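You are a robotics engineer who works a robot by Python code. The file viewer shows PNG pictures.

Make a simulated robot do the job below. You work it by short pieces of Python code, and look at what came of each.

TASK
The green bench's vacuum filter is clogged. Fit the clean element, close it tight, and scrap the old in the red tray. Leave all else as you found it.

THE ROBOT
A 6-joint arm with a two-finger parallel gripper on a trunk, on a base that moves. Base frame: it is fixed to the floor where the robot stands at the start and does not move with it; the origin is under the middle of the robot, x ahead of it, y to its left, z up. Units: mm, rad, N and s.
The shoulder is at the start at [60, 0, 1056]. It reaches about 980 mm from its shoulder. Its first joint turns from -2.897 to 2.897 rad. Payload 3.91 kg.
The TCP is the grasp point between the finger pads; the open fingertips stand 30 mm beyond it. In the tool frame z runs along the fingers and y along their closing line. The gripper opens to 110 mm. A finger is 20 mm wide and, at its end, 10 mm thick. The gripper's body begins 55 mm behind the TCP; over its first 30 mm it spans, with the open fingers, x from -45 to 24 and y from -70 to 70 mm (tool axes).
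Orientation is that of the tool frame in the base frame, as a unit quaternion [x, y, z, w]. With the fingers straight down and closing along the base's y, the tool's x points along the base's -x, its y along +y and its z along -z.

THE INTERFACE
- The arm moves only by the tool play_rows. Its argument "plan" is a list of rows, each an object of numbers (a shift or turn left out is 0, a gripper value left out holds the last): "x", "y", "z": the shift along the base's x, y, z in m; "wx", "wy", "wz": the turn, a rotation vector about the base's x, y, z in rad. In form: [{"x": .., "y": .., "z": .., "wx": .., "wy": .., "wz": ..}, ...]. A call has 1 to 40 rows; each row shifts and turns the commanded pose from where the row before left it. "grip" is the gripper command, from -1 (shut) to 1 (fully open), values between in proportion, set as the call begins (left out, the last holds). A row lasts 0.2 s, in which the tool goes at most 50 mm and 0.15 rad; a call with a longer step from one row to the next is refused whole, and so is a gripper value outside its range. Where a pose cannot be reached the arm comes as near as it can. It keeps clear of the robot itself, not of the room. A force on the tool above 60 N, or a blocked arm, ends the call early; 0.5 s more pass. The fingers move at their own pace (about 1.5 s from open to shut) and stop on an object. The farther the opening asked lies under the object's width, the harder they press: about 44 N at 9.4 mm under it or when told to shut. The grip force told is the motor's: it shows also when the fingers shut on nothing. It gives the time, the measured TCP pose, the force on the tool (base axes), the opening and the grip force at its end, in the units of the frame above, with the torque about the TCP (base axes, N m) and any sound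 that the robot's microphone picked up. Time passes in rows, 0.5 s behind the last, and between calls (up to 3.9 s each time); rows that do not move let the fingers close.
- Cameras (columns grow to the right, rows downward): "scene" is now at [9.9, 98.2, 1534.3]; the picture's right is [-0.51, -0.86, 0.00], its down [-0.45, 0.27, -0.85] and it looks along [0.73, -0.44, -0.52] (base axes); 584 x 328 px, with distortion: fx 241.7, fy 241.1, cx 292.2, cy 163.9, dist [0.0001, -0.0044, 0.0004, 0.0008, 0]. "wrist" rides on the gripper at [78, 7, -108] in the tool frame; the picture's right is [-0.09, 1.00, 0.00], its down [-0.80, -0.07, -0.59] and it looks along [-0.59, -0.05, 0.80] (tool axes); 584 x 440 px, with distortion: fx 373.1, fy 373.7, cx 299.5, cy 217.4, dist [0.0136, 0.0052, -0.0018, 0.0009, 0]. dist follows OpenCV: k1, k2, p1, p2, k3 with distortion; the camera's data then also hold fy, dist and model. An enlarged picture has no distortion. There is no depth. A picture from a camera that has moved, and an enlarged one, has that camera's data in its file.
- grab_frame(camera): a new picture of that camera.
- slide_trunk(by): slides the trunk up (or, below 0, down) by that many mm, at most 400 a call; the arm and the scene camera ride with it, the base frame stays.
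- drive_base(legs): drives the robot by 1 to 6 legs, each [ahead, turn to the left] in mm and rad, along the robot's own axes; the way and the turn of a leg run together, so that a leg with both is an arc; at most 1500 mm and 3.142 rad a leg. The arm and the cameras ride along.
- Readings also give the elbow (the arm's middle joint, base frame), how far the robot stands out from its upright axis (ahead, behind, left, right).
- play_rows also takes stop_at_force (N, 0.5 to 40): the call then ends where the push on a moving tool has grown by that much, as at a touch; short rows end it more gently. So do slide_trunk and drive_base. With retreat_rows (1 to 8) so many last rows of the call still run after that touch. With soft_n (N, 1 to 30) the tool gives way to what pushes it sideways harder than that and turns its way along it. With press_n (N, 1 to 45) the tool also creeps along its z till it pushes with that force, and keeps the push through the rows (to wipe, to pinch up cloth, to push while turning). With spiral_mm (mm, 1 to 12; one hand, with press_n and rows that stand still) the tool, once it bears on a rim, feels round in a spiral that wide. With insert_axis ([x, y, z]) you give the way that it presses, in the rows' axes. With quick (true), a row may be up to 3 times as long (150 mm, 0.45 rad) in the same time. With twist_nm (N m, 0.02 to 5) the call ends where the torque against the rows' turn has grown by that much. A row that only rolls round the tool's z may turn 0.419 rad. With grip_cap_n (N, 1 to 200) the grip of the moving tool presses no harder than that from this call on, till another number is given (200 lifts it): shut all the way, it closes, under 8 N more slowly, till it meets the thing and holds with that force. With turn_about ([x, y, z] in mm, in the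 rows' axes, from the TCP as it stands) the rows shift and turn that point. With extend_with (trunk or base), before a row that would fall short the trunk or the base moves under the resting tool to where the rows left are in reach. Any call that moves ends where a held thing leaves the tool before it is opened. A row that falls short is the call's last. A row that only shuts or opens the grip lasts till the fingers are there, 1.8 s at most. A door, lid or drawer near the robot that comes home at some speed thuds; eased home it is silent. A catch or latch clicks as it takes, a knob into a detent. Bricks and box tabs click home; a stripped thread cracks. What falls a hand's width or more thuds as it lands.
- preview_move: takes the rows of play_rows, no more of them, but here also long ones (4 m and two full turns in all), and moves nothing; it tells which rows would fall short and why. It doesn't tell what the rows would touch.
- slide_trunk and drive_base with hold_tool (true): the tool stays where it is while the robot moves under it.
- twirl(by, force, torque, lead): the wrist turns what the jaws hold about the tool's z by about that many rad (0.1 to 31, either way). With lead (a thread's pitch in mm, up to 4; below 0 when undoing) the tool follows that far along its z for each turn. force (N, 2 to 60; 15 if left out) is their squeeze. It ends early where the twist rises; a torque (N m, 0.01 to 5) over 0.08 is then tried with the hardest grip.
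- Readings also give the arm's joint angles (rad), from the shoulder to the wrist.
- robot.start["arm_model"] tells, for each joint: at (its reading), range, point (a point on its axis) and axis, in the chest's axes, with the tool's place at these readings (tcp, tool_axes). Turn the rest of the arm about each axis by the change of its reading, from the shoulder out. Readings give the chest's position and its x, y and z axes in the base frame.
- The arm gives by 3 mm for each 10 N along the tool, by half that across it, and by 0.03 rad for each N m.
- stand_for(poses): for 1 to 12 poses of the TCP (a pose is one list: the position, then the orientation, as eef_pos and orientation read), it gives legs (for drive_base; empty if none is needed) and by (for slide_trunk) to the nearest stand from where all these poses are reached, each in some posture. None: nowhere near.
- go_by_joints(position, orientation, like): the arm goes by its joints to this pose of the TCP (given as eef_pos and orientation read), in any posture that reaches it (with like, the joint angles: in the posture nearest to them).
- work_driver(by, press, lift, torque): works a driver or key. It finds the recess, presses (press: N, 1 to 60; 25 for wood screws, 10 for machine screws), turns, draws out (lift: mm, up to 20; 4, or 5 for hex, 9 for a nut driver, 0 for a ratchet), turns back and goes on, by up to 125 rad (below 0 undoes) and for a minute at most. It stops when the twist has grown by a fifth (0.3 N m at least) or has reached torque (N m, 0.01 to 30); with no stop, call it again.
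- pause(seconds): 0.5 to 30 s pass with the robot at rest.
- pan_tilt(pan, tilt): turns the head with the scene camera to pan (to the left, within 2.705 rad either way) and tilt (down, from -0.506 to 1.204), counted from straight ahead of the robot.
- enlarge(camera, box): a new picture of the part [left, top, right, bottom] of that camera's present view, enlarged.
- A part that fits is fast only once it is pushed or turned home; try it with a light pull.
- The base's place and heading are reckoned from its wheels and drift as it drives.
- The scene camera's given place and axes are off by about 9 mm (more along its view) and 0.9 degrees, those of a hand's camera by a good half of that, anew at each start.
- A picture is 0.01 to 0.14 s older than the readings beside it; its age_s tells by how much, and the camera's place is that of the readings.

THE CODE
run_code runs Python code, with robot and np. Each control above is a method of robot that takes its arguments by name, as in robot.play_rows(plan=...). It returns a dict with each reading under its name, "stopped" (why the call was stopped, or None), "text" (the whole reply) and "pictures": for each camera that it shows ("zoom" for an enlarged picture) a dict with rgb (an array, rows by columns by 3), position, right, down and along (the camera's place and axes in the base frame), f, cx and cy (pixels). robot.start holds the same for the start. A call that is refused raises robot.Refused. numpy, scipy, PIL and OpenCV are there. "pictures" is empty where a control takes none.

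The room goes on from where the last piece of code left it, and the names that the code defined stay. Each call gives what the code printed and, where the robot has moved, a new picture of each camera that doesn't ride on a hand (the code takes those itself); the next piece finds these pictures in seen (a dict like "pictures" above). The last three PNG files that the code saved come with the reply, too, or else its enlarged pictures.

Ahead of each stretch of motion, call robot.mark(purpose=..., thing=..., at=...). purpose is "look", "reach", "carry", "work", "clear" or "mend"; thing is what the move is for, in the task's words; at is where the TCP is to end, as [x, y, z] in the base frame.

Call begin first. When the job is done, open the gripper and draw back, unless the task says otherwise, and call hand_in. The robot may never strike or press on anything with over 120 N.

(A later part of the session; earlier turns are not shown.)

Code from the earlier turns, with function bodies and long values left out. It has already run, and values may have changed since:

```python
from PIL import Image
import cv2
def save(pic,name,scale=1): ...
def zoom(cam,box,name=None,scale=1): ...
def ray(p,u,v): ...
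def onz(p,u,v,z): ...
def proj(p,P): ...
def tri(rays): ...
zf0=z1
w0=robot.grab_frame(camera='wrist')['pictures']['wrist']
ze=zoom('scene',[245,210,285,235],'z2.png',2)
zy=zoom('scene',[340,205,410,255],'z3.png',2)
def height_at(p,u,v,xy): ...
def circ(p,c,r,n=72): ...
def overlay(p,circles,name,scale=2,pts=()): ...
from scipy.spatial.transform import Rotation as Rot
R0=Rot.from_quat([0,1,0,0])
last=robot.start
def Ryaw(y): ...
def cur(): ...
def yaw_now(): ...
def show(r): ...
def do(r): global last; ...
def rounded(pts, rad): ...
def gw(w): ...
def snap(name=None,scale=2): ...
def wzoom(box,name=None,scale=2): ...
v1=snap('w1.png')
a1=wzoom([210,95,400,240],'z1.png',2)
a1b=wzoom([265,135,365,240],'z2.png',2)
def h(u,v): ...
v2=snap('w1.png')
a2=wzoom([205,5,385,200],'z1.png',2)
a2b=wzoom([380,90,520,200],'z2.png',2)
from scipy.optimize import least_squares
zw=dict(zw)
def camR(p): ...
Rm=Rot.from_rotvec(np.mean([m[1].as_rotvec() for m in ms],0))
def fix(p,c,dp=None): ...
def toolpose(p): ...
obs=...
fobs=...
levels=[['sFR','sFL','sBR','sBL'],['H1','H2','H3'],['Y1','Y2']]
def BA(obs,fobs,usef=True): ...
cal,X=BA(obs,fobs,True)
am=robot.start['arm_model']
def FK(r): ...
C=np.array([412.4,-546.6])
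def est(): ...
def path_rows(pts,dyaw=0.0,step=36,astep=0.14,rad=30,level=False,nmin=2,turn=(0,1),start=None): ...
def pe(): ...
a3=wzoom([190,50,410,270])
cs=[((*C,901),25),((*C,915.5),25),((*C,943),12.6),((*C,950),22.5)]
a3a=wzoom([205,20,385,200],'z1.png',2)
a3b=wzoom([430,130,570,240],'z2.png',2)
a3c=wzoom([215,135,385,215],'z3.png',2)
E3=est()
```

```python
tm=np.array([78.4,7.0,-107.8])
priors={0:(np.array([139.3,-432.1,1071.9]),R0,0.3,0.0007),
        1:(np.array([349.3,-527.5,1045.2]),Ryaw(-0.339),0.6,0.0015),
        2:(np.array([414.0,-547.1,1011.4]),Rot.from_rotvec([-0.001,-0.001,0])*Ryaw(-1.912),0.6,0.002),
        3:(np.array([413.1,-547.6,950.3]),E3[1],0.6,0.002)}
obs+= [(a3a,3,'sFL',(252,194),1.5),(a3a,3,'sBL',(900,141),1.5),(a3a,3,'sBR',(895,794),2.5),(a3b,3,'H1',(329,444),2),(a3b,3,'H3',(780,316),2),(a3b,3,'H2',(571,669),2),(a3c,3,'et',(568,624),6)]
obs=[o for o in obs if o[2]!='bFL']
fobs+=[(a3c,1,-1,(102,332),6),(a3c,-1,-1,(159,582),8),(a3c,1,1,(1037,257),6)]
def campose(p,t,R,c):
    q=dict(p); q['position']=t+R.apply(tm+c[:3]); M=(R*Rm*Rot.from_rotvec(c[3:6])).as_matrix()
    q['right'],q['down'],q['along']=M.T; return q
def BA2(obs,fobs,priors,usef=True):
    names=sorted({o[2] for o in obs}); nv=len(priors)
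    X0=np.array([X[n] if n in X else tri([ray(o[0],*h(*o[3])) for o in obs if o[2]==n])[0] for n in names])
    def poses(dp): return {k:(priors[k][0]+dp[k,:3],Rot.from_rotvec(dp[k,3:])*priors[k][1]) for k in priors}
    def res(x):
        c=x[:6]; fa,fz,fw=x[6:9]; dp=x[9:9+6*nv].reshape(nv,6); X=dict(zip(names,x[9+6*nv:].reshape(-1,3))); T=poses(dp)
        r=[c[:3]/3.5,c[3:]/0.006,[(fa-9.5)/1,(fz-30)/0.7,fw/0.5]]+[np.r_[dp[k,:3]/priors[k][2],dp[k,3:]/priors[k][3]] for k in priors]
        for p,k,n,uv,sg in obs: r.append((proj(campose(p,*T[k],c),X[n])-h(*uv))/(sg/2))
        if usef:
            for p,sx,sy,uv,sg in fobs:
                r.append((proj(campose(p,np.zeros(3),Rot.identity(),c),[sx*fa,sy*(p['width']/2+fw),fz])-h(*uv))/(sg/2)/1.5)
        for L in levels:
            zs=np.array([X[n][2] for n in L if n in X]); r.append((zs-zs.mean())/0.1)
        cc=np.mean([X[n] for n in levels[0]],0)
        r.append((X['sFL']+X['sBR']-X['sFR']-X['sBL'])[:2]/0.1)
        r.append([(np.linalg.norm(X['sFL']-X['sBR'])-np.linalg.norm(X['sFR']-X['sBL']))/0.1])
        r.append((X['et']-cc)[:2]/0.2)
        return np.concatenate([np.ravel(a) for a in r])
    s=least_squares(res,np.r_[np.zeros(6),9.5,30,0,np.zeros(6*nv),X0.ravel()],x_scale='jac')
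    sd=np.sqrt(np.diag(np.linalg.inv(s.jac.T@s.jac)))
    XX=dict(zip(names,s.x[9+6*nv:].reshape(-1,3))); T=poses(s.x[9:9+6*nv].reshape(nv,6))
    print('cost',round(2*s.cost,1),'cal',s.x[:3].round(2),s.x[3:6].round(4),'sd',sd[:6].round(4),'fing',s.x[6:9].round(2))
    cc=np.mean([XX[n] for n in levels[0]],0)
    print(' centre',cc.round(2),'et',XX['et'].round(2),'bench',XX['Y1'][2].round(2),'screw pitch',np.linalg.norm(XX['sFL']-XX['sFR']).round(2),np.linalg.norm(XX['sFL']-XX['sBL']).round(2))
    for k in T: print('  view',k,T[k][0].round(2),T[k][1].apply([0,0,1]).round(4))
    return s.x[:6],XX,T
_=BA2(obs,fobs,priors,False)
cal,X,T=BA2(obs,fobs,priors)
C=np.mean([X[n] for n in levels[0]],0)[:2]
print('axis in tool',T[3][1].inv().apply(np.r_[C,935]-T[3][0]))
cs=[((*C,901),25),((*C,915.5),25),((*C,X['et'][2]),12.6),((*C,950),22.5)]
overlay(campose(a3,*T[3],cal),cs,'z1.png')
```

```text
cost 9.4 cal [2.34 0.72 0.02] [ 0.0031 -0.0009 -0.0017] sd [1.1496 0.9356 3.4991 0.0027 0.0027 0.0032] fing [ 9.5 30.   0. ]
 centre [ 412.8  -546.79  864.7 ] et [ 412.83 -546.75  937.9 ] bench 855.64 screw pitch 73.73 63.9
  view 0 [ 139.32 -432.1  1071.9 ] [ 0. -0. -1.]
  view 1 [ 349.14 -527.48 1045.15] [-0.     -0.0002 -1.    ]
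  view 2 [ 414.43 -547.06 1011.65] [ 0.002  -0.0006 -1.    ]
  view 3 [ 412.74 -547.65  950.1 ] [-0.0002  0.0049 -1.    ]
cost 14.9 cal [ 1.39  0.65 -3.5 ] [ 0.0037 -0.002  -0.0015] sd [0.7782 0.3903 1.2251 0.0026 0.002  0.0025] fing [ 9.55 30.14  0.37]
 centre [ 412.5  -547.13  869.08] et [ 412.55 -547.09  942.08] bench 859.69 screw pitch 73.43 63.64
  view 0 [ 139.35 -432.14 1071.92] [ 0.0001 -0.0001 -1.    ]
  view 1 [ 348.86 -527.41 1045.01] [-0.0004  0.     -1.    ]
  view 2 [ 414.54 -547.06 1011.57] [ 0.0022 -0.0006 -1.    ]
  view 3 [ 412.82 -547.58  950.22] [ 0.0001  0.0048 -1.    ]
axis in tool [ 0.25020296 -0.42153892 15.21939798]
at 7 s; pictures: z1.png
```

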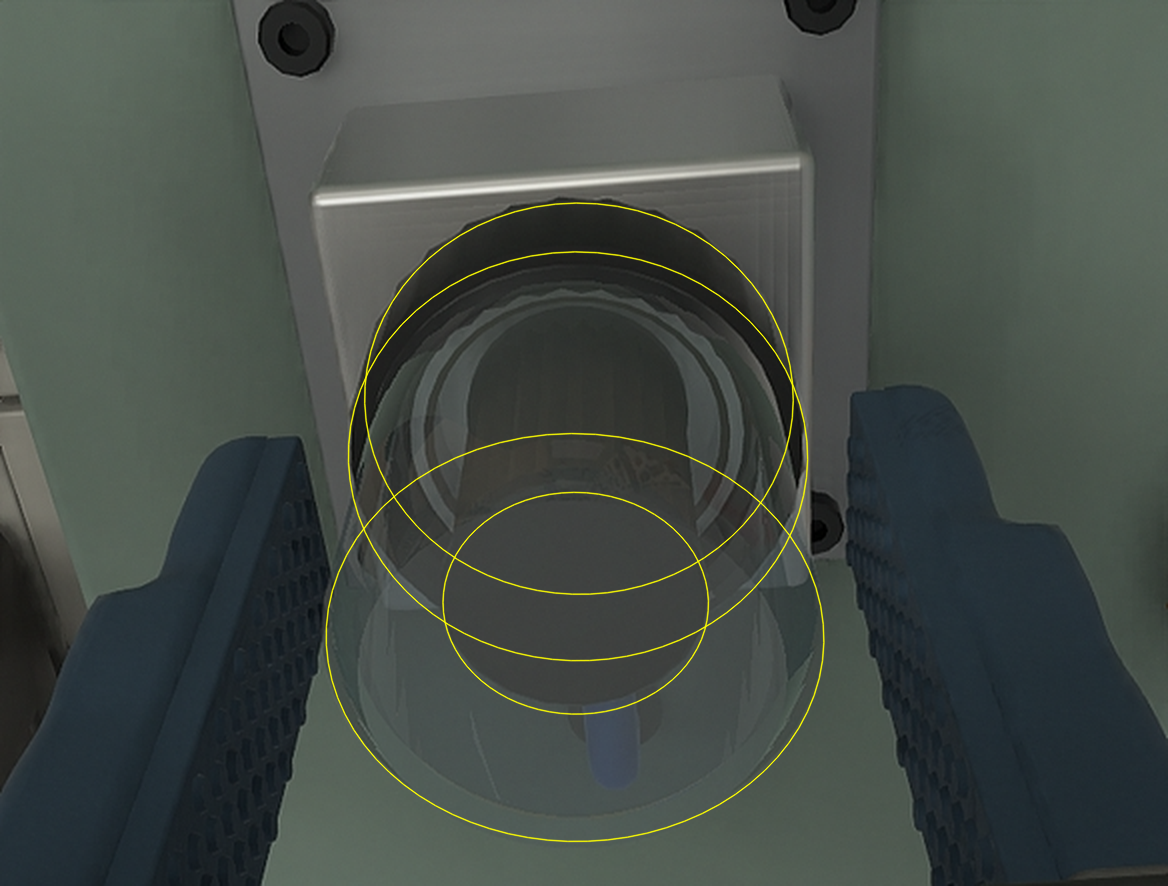

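```python
robot.mark(purpose='work',thing='vacuum filter bowl (unscrew)',at=[412.5,-547.1,955])
r=do(robot.play_rows(plan=[dict(x=-0.0003,y=0.0004,wx=-0.004),{},{},{},{},{}],grip=-1,grip_cap_n=30))
pe()
```

```text
{'stopped': None, 'clock': 8.5, 'eef_pos': [412.6, -547.3, 949.7], 'orientation': [0.817, 0.576, 0.002, -0.002], 'contact_force': [0.3, 0.6, 1.0], 'wrist_torque': [0.0, 0.0, 0.02], 'width': 46.3, 'finger_force': 29.3, 'joint angles': [1.0, 0.798, 0.0, 1.299, 0.002, 1.051, 0.911]}
    ['mean force: [-0.72, 0.11, 0.2]', "joints allow a turn about the tool's z of: [2.094, -3.84]"]
est [ 412.95 -547.29  950.12] [-0.0005  0.0055 -1.    ] yaw -1.911
at 9 s; pictures: scene
```

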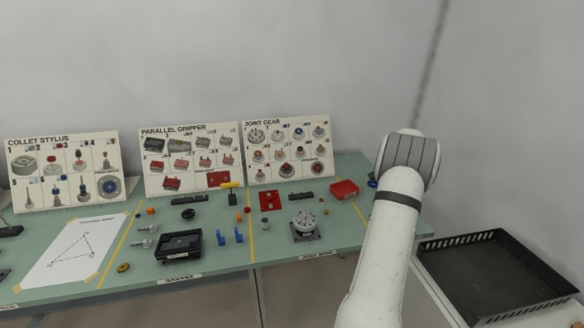

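```python
a4=wzoom([190,50,410,270])
r=do(robot.twirl(by=-19,force=30,torque=1.5,lead=-2.5))
pe()
v5=snap('w1.png')
a5=wzoom([190,50,410,270],'z1.png')
```

```text
{'stopped': 'it has come off its thread and is still held', 'clock': 52.7, 'eef_pos': [412.0, -547.3, 962.0], 'orientation': [-0.638, 0.77, -0.004, -0.002], 'contact_force': [-0.4, -0.1, -0.2], 'wrist_torque': [-0.02, -0.04, 0.01], 'width': 46.4, 'finger_force': 25.6, 'joint angles': [0.998, 0.778, 0.0, 1.3, -0.002, 1.054, -2.382]}
    ['fingers rolled: -19.007', 'strokes: 7', 'stopped: it has come off its thread and is still held']
est [ 412.72 -546.87  962.15] [ 0.0025 -0.0078 -1.    ] yaw 1.384
at 53 s; pictures: scene, w1.png, z1.png
```

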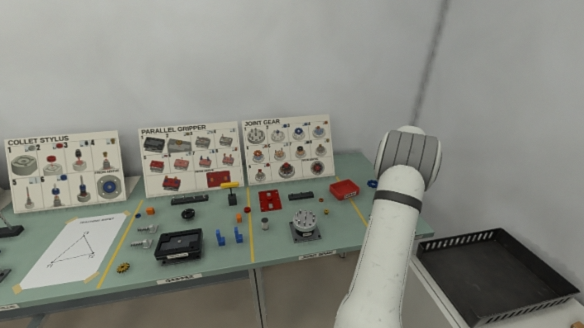

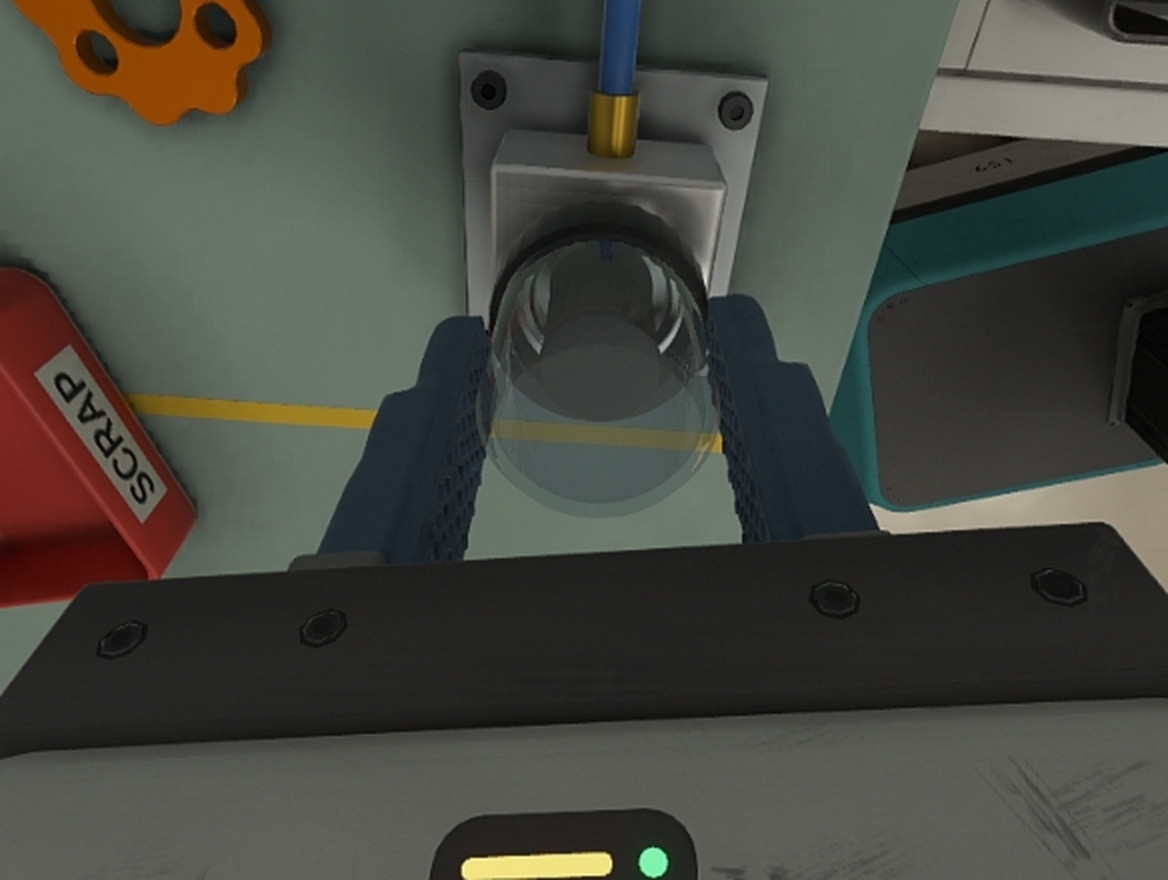

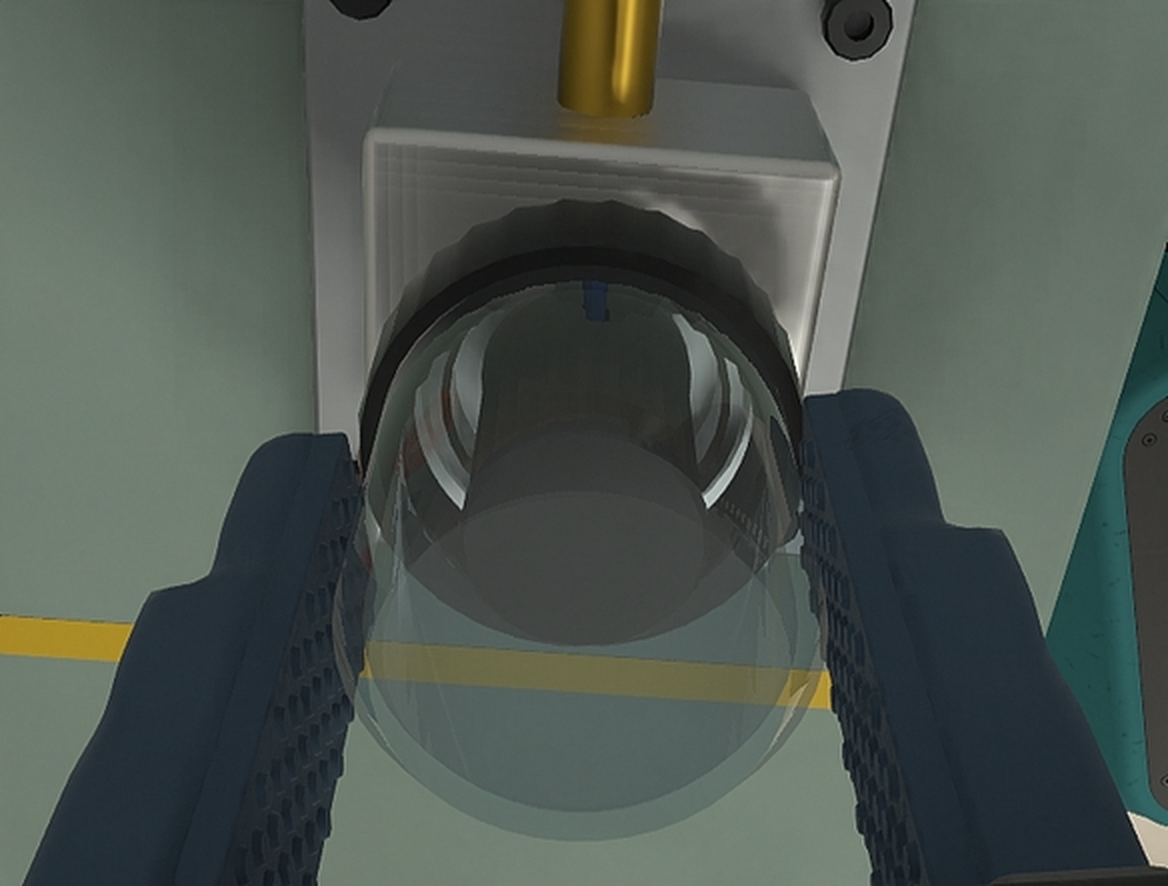

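```python
a5a=wzoom([215,10,395,190]); a5b=wzoom([0,110,200,310]); E5=est()
PB=np.array([474.,-430.])
p=E5[0]
robot.mark(purpose='carry',thing='vacuum filter bowl',at=[*PB,910])
rows=path_rows([(p[0],p[1],1022),(*PB,1010),(*PB,917)],step=24,rad=22)
for q in rows[3:8]: q['wx']+=0.001; q['wy']+=0.0003
print(len(rows),robot.preview_move(plan=rows)['text'])
print(np.cumsum([[q['x'],q['y'],q['z']] for q in rows],0)[:6]*1000)
r=do(robot.play_rows(plan=rows))
pe()
if not r['stopped']:
    r=do(robot.play_rows(plan=[dict(z=-0.0015)]*8,stop_at_force=3))
    pe()
v6=snap('w1.png')
```

```text
14 every row is in reach
[[ 0.          0.          6.1772502 ]
 [ 0.          0.         20.07606314]
 [ 0.09791333  0.18674926 41.68840746]
 [ 6.56357958 12.51865902 57.68532098]
 [17.28084022 32.95959832 56.46376385]
 [27.99317288 53.39113849 54.36593732]]
{'stopped': None, 'clock': 56.0, 'eef_pos': [472.3, -431.5, 918.0], 'orientation': [-0.638, 0.77, 0.001, 0.0], 'contact_force': [0.2, 0.0, 0.1], 'wrist_torque': [-0.02, 0.03, -0.01], 'width': 46.4, 'finger_force': 26.3, 'joint angles': [0.808, 0.717, 0.0, 1.559, 0.002, 0.869, -2.194]}
    ["joints allow a turn about the tool's z of: [5.061, -0.698]"]
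est [ 472.84 -431.08  917.71] [-0.0014  0.0032 -1.    ] yaw 1.386
{'stopped': "stopped in row 6: the force on the tool changed by as much as was asked; the commanded pose now lies on the row's line, as far along as the tool got", 'clock': 57.6, 'eef_pos': [473.2, -430.5, 913.4], 'orientation': [-0.638, 0.77, 0.001, 0.0], 'contact_force': [-0.1, 0.7, -0.2], 'wrist_torque': [-0.04, -0.01, 0.0], 'width': 46.4, 'finger_force': 26.0, 'joint angles': [0.806, 0.724, 0.0, 1.56, 0.0, 0.859, -2.19]}
    ["joints allow a turn about the tool's z of: [5.061, -0.698]", "stopped in row 6: the force on the tool changed by as much as was asked; the commanded pose now lies on the row's line, as far along as the tool got"]
est [ 473.98 -430.69  912.7 ] [-0.0011  0.0011 -1.    ] yaw 1.384
at 58 s; pictures: scene, w1.png
```

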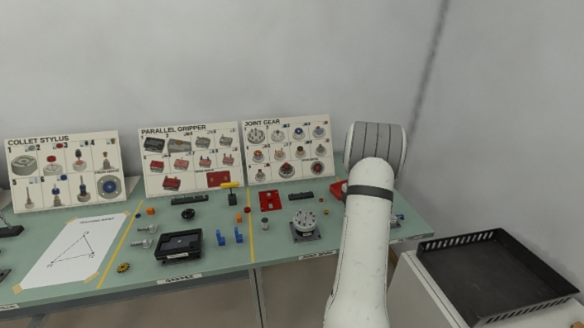

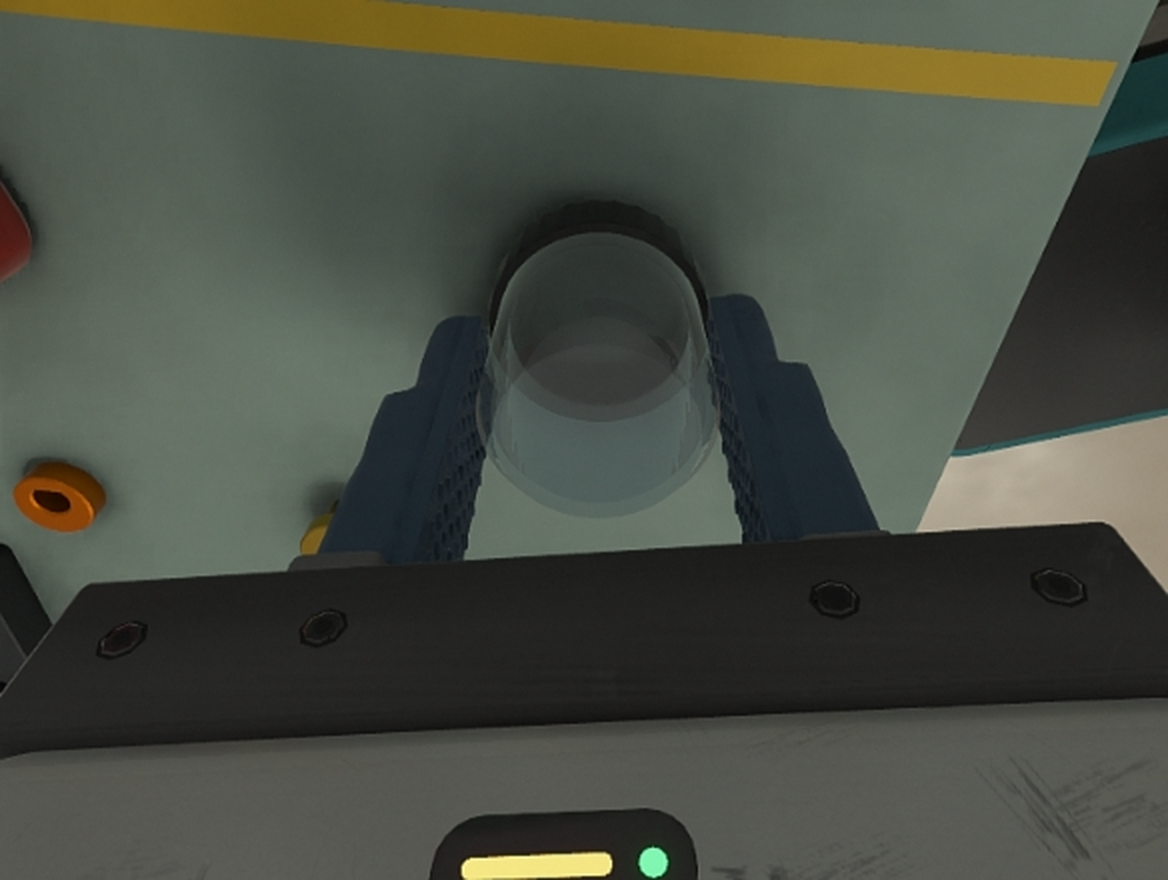

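```python
EB=est(); ab0=wzoom([190,50,410,270])
robot.mark(purpose='clear',thing='vacuum filter bowl',at=[474,-430.7,975])
r=do(robot.play_rows(plan=[{}],grip=gw(60)))
ab1=wzoom([190,50,410,270],'z2.png'); EB1=est(); pe()
robot.mark(purpose='reach',thing='old filter element',at=[412.6,-547.1,948])
C=np.array([412.6,-547.1]); p=EB1[0]
rows=path_rows([(p[0],p[1],985),(*C,1000),(*C,949)],step=28,rad=28)
print((p+np.cumsum([[q['x'],q['y'],q['z']] for q in rows],0)*1000).round())
r=do(robot.play_rows(plan=rows))
pe()
v7=snap('w1.png'); a7=wzoom([210,30,390,230],'z1.png')
```

```text
{'stopped': None, 'clock': 58.4, 'eef_pos': [473.4, -430.5, 913.1], 'orientation': [-0.638, 0.77, 0.001, 0.0], 'contact_force': [-0.2, 0.1, -1.1], 'wrist_torque': [0.01, 0.0, 0.0], 'width': 60.2, 'finger_force': 0.1, 'joint angles': [0.806, 0.724, 0.0, 1.56, 0.0, 0.859, -2.19]}
    ['mean force: [0.05, -0.44, 0.21]', "joints allow a turn about the tool's z of: [5.061, -0.698]"]
est [ 474.07 -430.72  912.49] [-0.0012  0.0012 -1.    ] yaw 1.384
[[ 474. -431.  920.]
 [ 474. -431.  936.]
 [ 474. -431.  962.]
 [ 468. -443.  984.]
 [ 455. -466.  990.]
 [ 443. -490.  993.]
 [ 430. -514.  996.]
 [ 417. -538.  995.]
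 [ 413. -547.  973.]
 [ 413. -547.  956.]
 [ 413. -547.  949.]]
{'stopped': None, 'clock': 61.0, 'eef_pos': [410.6, -545.7, 951.0], 'orientation': [-0.638, 0.77, 0.001, 0.0], 'contact_force': [0.3, 0.8, -0.9], 'wrist_torque': [-0.01, -0.02, -0.01], 'width': 60.2, 'finger_force': 0.0, 'joint angles': [1.0, 0.794, 0.0, 1.306, 0.0, 1.044, -2.384]}
    ["joints allow a turn about the tool's z of: [5.411, -0.524]"]
est [ 411.14 -545.95  950.82] [-0.0016  0.0021 -1.    ] yaw 1.384
at 61 s; pictures: scene, z2.png, w1.png, z1.png
```

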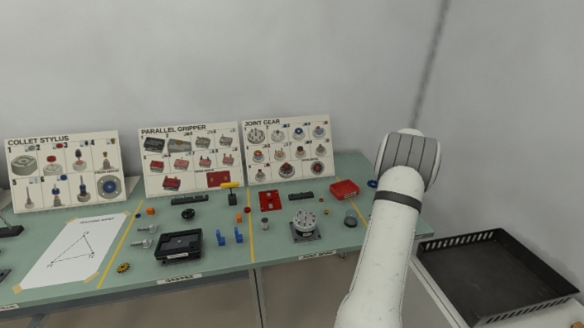

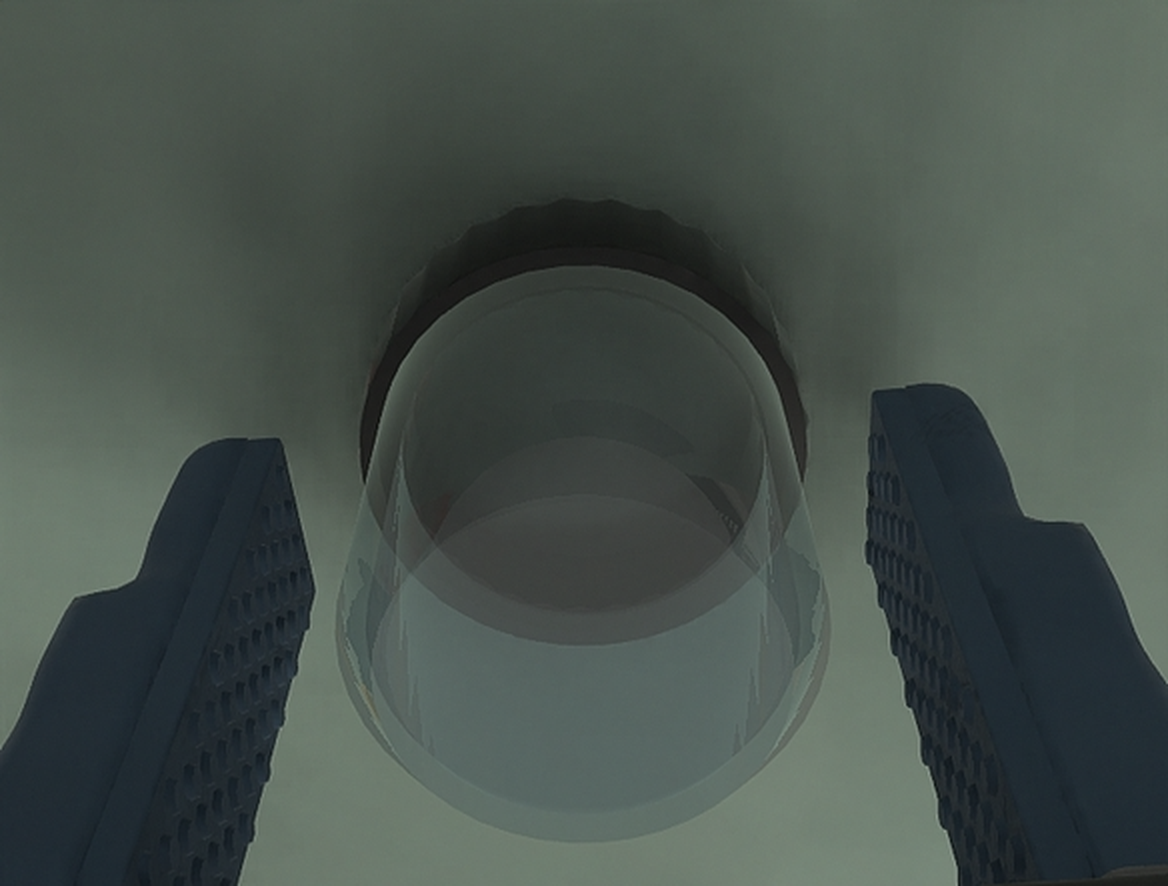

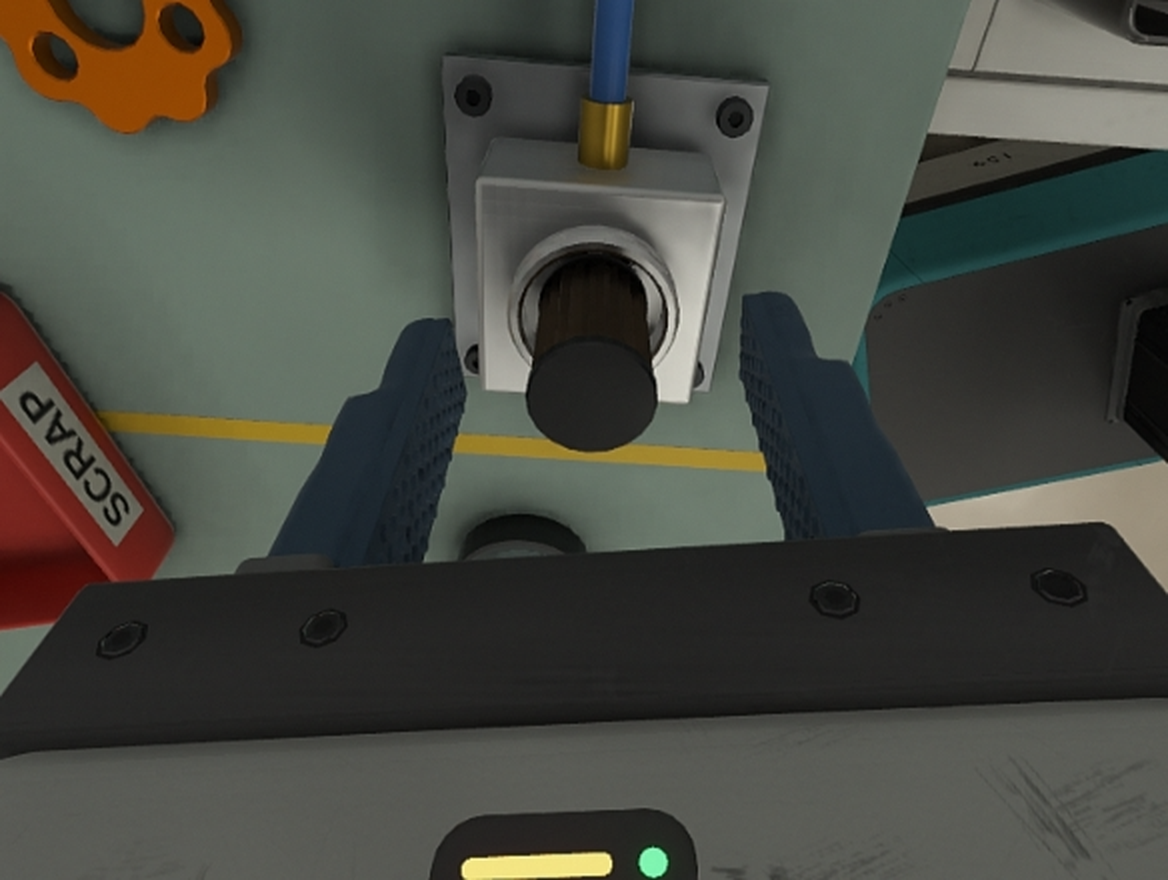

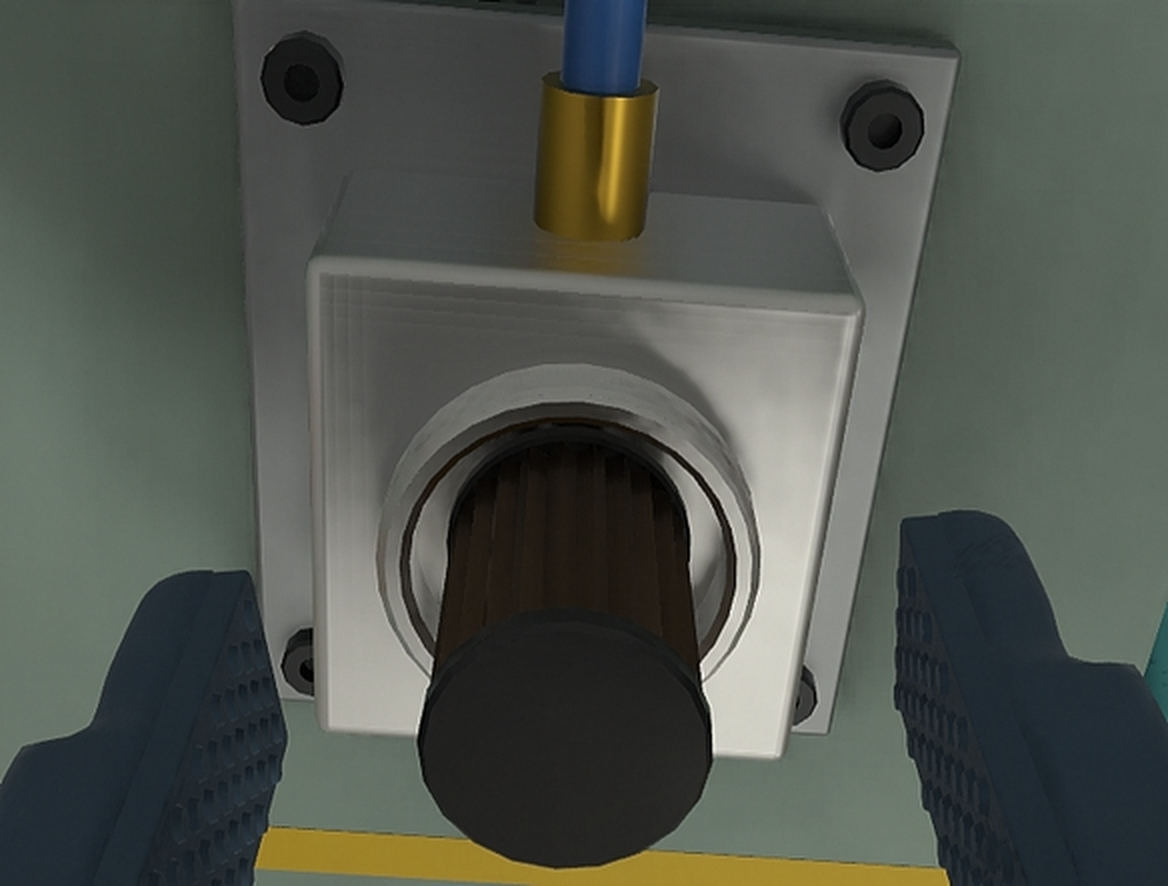

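```python
E7=est()
a7b=wzoom([0,0,140,105],'z2.png'); a7c=wzoom([0,130,180,320],'z3.png'); a7d=wzoom([235,100,365,235])
from scipy.ndimage import map_coordinates, gaussian_filter
def toolcam(p): return campose(p,np.zeros(3),Rot.identity(),cal)
def edge_pts(p,c,r,angs,span=1.5,sign=1):
    g=gaussian_filter(p['rgb'].astype(float).mean(2),0.7); out=[]
    for a in angs:
        rs=np.linspace(r-span,r+span,61)
        uv=np.array([proj(p,[c[0]+q*np.cos(a),c[1]+q*np.sin(a),c[2]]) for q in rs])
        val=map_coordinates(g,[uv[:,1],uv[:,0]],order=1,mode='nearest'); d=np.gradient(gaussian_filter(val,1.0))*sign
        out.append(uv[np.argmax(d)])
    return np.array(out)
def fit_circle(p,uv,z):
    P=np.array([onz(p,u,v,z)[:2] for u,v in uv])
    s=least_squares(lambda x:np.linalg.norm(P-x[:2],axis=1)-x[2],np.r_[P.mean(0),12.],loss='soft_l1',f_scale=0.1)
    return s.x,float(np.median(np.abs(s.fun)))
tc=toolcam(a7d)
uv=edge_pts(tc,(0,-1,8.5),12.6,np.radians(np.linspace(95,265,30)))
for z in (7,8,9,10): print(z,fit_circle(tc,uv,z))
x,_=fit_circle(tc,uv,8.5); etuv=(proj(tc,[x[0],x[1],8.5])+0.5)*2-0.5
uv7=uv
priors[4]=(E7[0],E7[1],0.7,0.002)
# true centre of the top disc in the earlier views too
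def disc_centre(p,k,angs):
    cp=campose(p,*T[k],cal); uv=edge_pts(cp,X['et'],12.6,angs,span=1.3); x,e=fit_circle(cp,uv,X['et'][2]); print(k,x,e)
    return tuple((proj(cp,[x[0],x[1],X['et'][2]])+0.5)*2-0.5)
A=np.radians(np.linspace(-75,75,30))
newet=[(a1b,1,'et',disc_centre(a1b,1,A-0.34),3),(a2,2,'et',disc_centre(a2,2,A-1.91),3),(a3c,3,'et',disc_centre(a3c,3,A-1.91),4),(a7d,4,'et',tuple(etuv),3)]
im=np.array(Image.fromarray(a7d['rgb']).resize((1168,886),Image.LANCZOS))
for u,v in uv7: cv2.circle(im,(int(u*2+1),int(v*2+1)),2,(255,255,0),-1)
save(im,'z1.png')
```

```text
7 (array([ 1.89867421, -1.03090074, 12.60715241]), 0.047980567797729634)
8 (array([ 1.24027785, -1.10424877, 12.71371563]), 0.04837869189075317)
9 (array([ 0.58188133, -1.17759637, 12.82027854]), 0.0487767045007077)
10 (array([-0.07651522, -1.25094355, 12.92684124]), 0.04917459525854806)
1 [ 411.56456357 -546.8213315    12.8269519 ] 0.04851309336558529
2 [ 412.56563823 -546.60338746   12.95056274] 0.05422847558664223
3 [ 412.94459811 -545.78092579   12.82697026] 0.05081773716817661
at 61 s; pictures: z2.png, z3.png, z1.png
```

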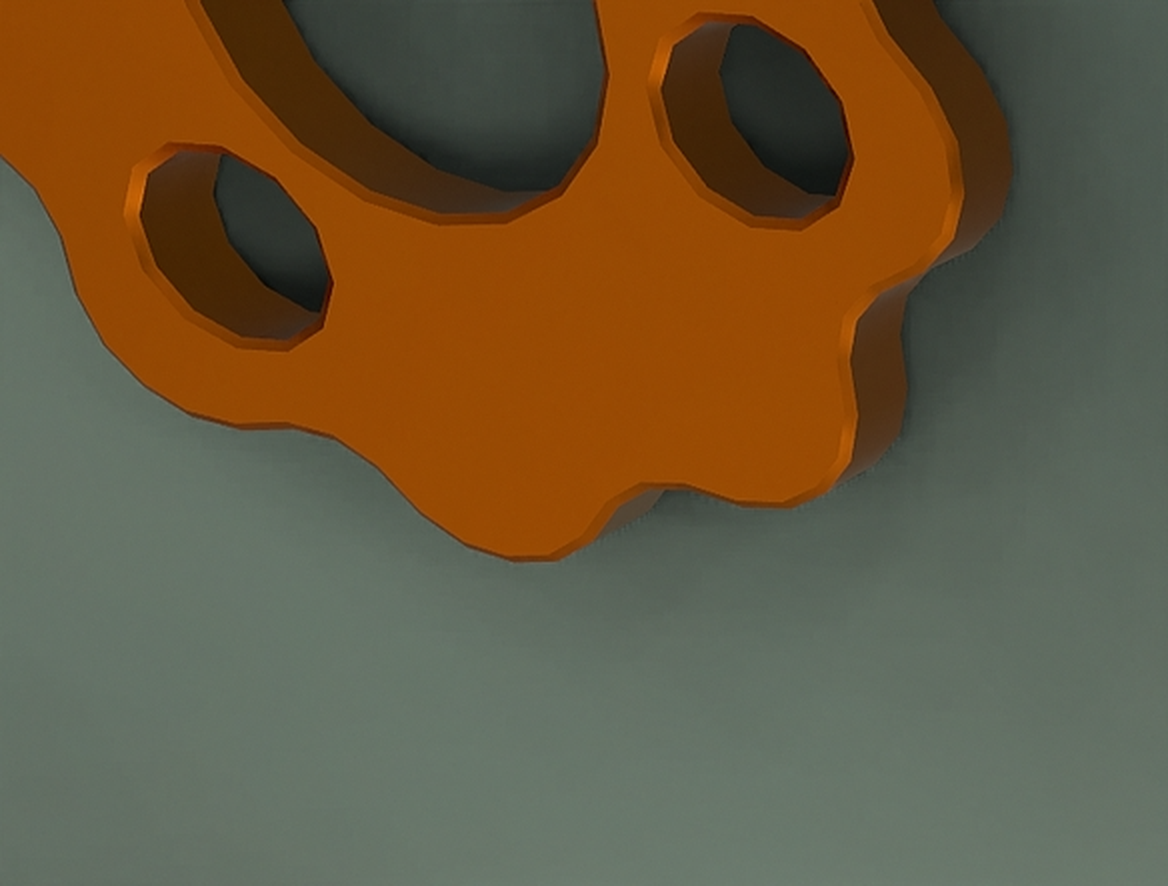

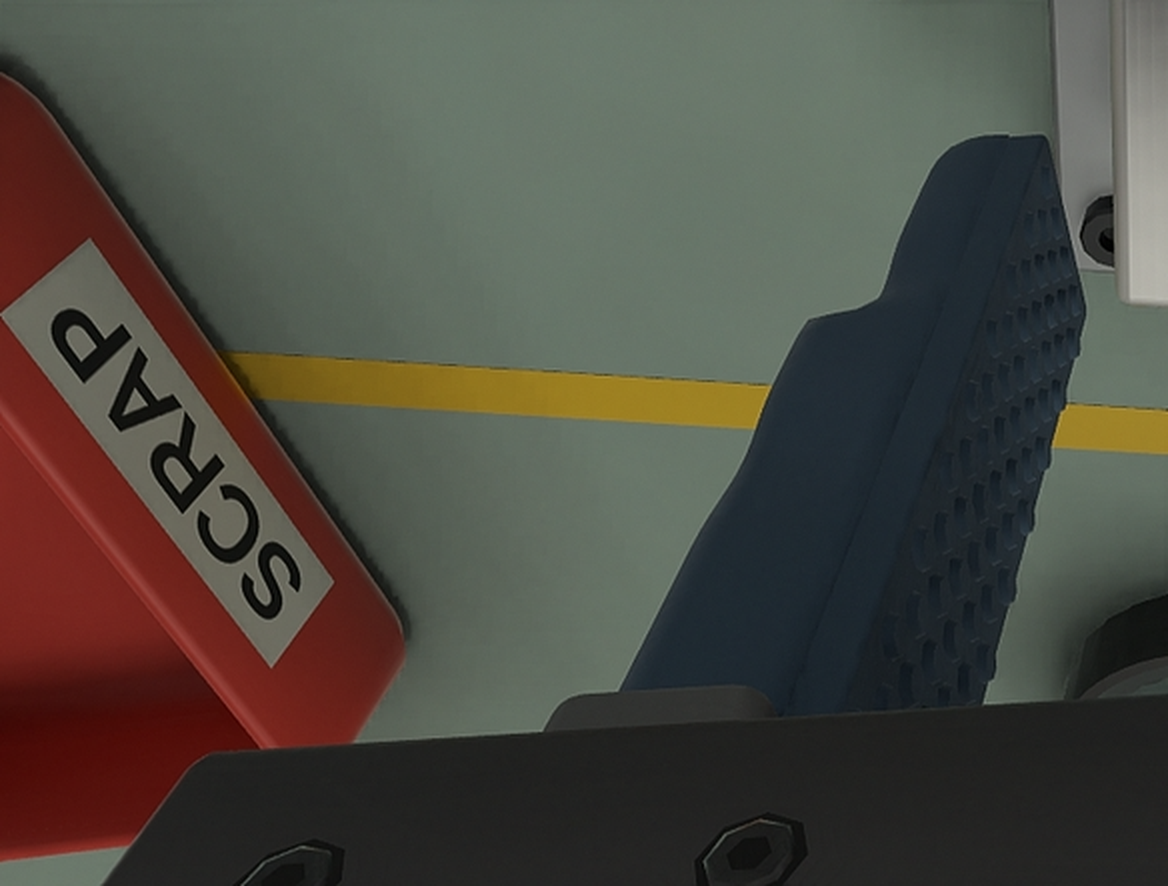

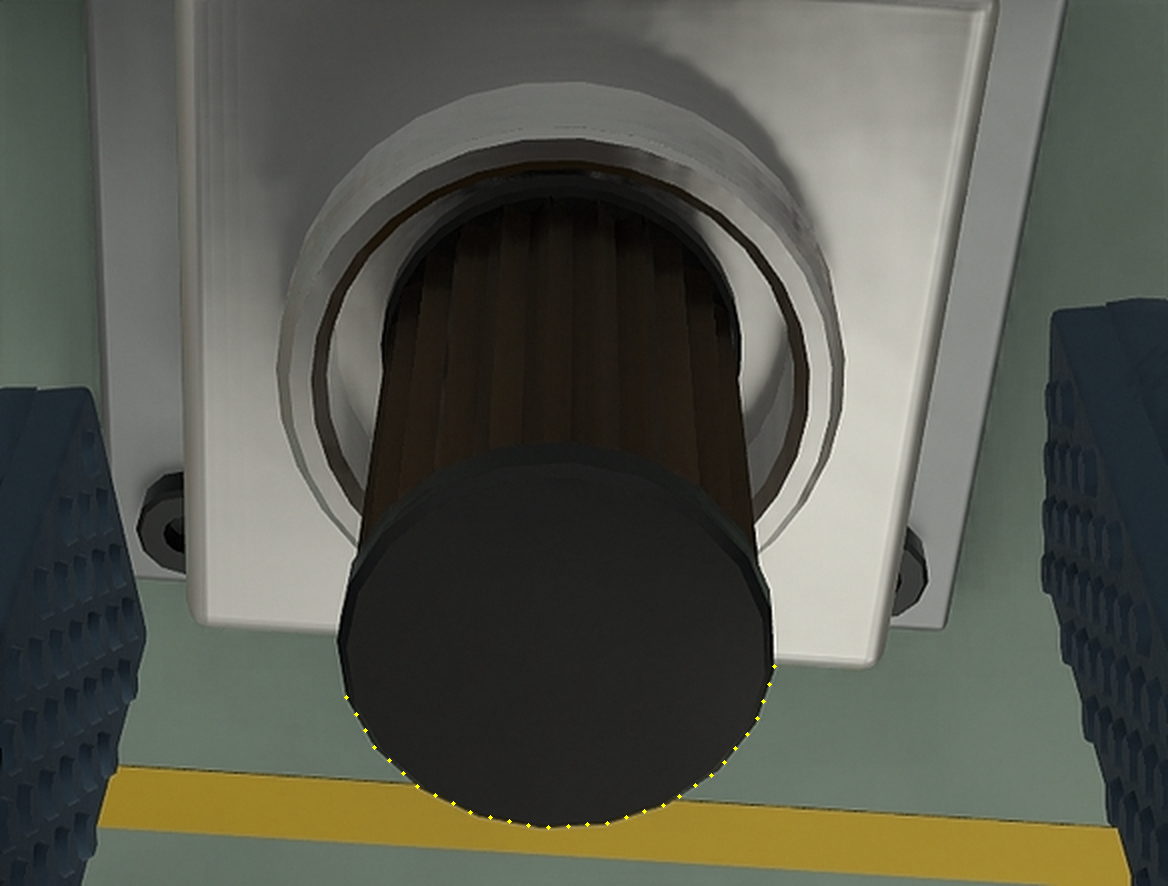

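```python
obs=[o for o in obs if o[2]!='et' and o[1]<4]+newet+[(a7,4,'sBR',(302,82),1.5),(a7,4,'sFR',(884,131),1.5),(a7d,4,'sBL',(178,533),4),(a7b,4,'H1',(753,120),3),(a7b,4,'H3',(232,245),3)]
_=BA2(obs,fobs,priors,False)
cal,X,T=BA2(obs,fobs,priors)
C=np.mean([X[n] for n in levels[0]],0)[:2]
print('element top in tool',T[4][1].inv().apply(X['et']-T[4][0]), fit_circle(campose(a7d,*T[4],cal),uv7,X['et'][2]))
zbench=X['Y1'][2]
c7=campose(a7c,*T[4],cal)
print('tray front bottom corners',onz(c7,*h(25,85),zbench),onz(c7,*h(412,642),zbench))
zt_=zoom('scene',[320,170,375,205],'z1.png',2)
cs=[((*C,900),19),((*C,908),19),((*C,908),16),((*C,901),12.8),((*C,X['et'][2]),12.8)]
overlay(campose(a7d,*T[4],cal),cs,'z2.png')
```

```text
cost 13.3 cal [ 2.28  0.51 -0.02] [ 0.003  -0.0008 -0.0027] sd [0.6978 0.5364 3.4983 0.0021 0.0017 0.0023] fing [ 9.5 30.   0. ]
 centre [ 412.48 -546.74  865.28] et [ 412.45 -546.7   936.7 ] bench 856.06 screw pitch 73.61 63.81
  view 0 [ 139.33 -432.1  1071.9 ] [ 0. -0. -1.]
  view 1 [ 349.08 -527.28 1045.14] [-0.  0. -1.]
  view 2 [ 414.43 -547.04 1011.6 ] [ 0.0017 -0.0015 -1.    ]
  view 3 [ 412.66 -547.81  950.39] [-0.0003  0.0057 -1.    ]
  view 4 [ 411.32 -546.03  950.52] [-0.0017  0.0019 -1.    ]
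cost 19.3 cal [ 1.78  0.58 -3.9 ] [ 0.0031 -0.0014 -0.0023] sd [0.5857 0.322  1.0907 0.0021 0.0015 0.002 ] fing [ 9.6  30.16  0.49]
 centre [ 412.42 -546.82  869.77] et [ 412.39 -546.79  941.  ] bench 860.26 screw pitch 73.4 63.63
  view 0 [ 139.36 -432.13 1071.92] [ 0.0001 -0.0001 -1.    ]
  view 1 [ 348.98 -527.27 1045.03] [-0.0002  0.0002 -1.    ]
  view 2 [ 414.47 -546.91 1011.53] [ 0.0017 -0.0013 -1.    ]
  view 3 [ 412.67 -547.63  950.45] [-0.0002  0.0057 -1.    ]
  view 4 [ 411.22 -546.33  950.54] [-0.0019  0.0017 -1.    ]
element top in tool [ 0.24367802 -1.2549417   9.53341475] (array([ 412.37369027, -546.74649236,   12.91719997]), 0.047235633165307434)
tray front bottom corners [ 582.72759077 -576.36262645  860.25977919] [ 592.99451644 -478.3475843   860.25977919]
at 61 s; pictures: z1.png, z2.png
```

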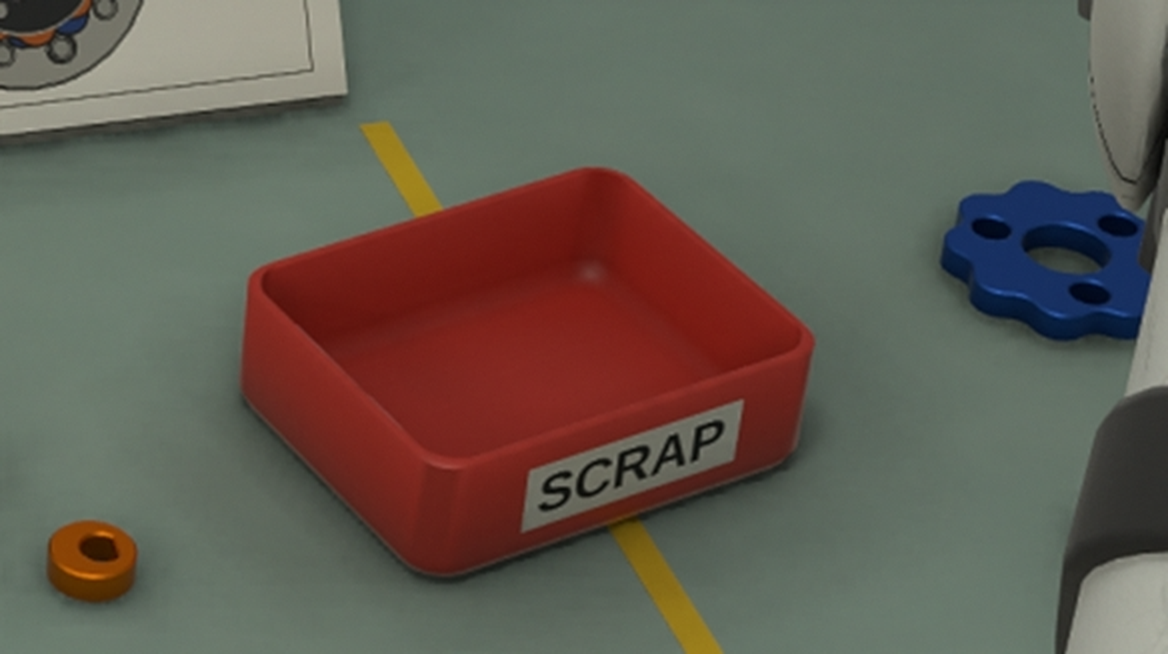

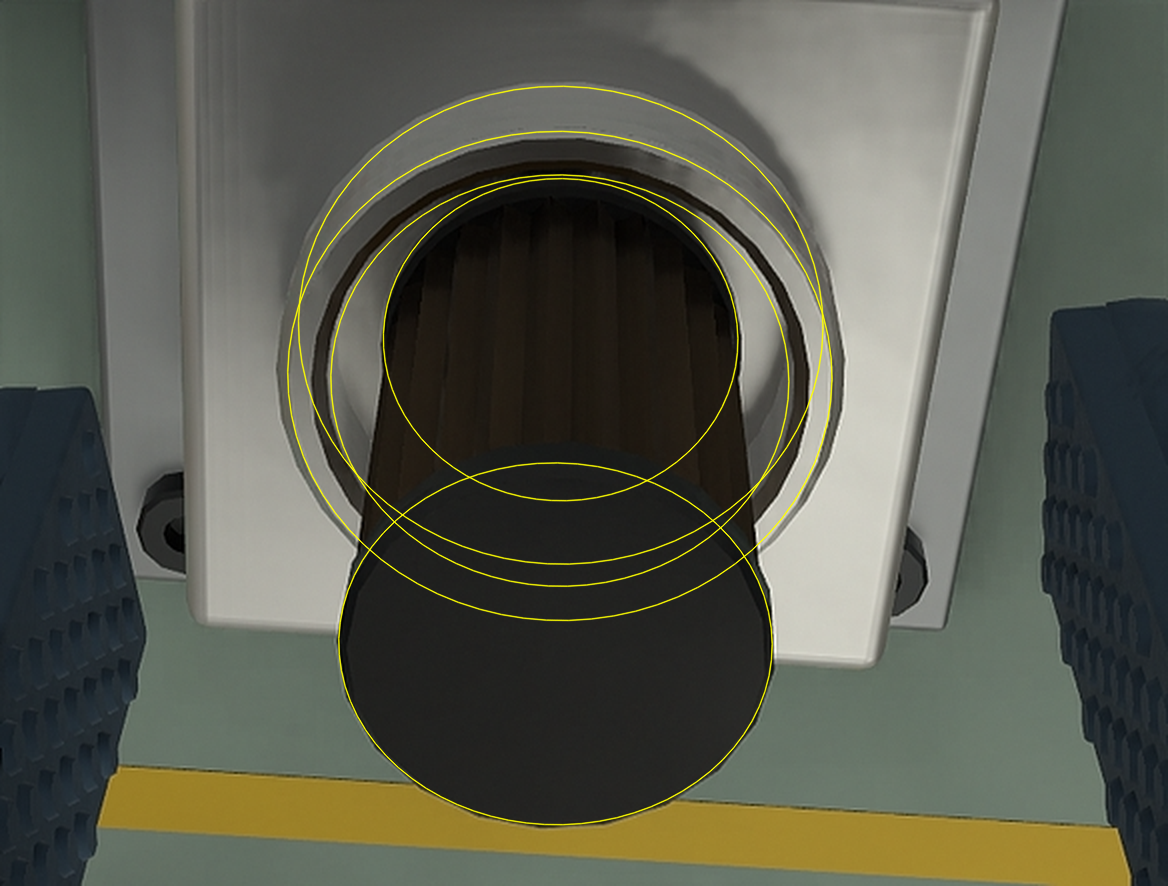

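```python
sobs=[(zf0,'sFL',(519,484)),(zf0,'sBL',(411,328)),(zf0,'H3',(480,95)),(zf0,'H2',(579,99)),(zf0,'et',(630,196)),(zy,'Y1',(617,465)),(zy,'Y2',(591,469))]
def sfix(p,c):
    q=dict(p); q['position']=np.array(p['position'])+c[:3]; M=Rot.from_rotvec(c[3:]).as_matrix()@camR(p); q['right'],q['down'],q['along']=M.T; return q
s=least_squares(lambda c:np.r_[c[:3]/6,c[3:]/0.01,np.ravel([(proj(sfix(p,c),X[n])-h(*uv))/1.0 for p,n,uv in sobs])],np.zeros(6),x_scale='jac'); scal=s.x; print(scal.round(4),2*s.cost)
st=sfix(zt_,scal)
b=onz(st,*h(432,577),zbench); ht=height_at(st,*h(440,470),b[:2])[2]; print('tray corner',b,'rim z',ht)
rim=np.array([onz(st,*h(*q),ht) for q in [(243,271),(603,160),(825,345),(435,476)]]); print(rim.round(),rim.mean(0))
PT=rim.mean(0)[:2]
se=sfix(ze,scal); PE=onz(se,*h(595,463),zbench); print('clean element',PE,height_at(se,*h(578,256),PE[:2]))
robot.mark(purpose='reach',thing='old filter element',at=[412.4,-546.8,946])
d=(np.r_[C,946]-T[4][0])/1000
r=do(robot.play_rows(plan=[dict(x=d[0]/2,y=d[1]/2,z=d[2]/2)]*2+[{}]*5,grip=-1,grip_cap_n=25))
pe()
a8=wzoom([235,100,365,235],'z1.png'); E8=est()
```

```text
[ 6.1807  0.6222 -4.5061  0.0083 -0.0048 -0.0085] 5.4487812584783
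tray corner [ 594.68676494 -481.17494793  860.25977919] rim z 891.0293015351932
[[ 678. -491.  891.]
 [ 667. -595.  891.]
 [ 583. -587.  891.]
 [ 594. -478.  891.]] [ 630.65709452 -537.66985249  891.02930154]
clean element [ 622.38516218 -146.6715653   860.25977919] [ 622.26149686 -146.97654467  900.40598942]
{'stopped': None, 'clock': 62.9, 'eef_pos': [411.5, -546.6, 944.6], 'orientation': [-0.638, 0.77, -0.002, 0.001], 'contact_force': [-1.1, -0.2, -0.2], 'wrist_torque': [0.0, 0.0, 0.01], 'width': 25.4, 'finger_force': 20.3, 'joint angles': [0.998, 0.799, 0.0, 1.314, 0.002, 1.026, -2.384]}
    ['mean force: [0.04, -0.07, 0.11]', "joints allow a turn about the tool's z of: [5.411, -0.524]"]
est [ 412.34 -546.13  944.9 ] [ 0.0029 -0.0014 -1.    ] yaw 1.386
at 63 s; pictures: scene, z1.png
```

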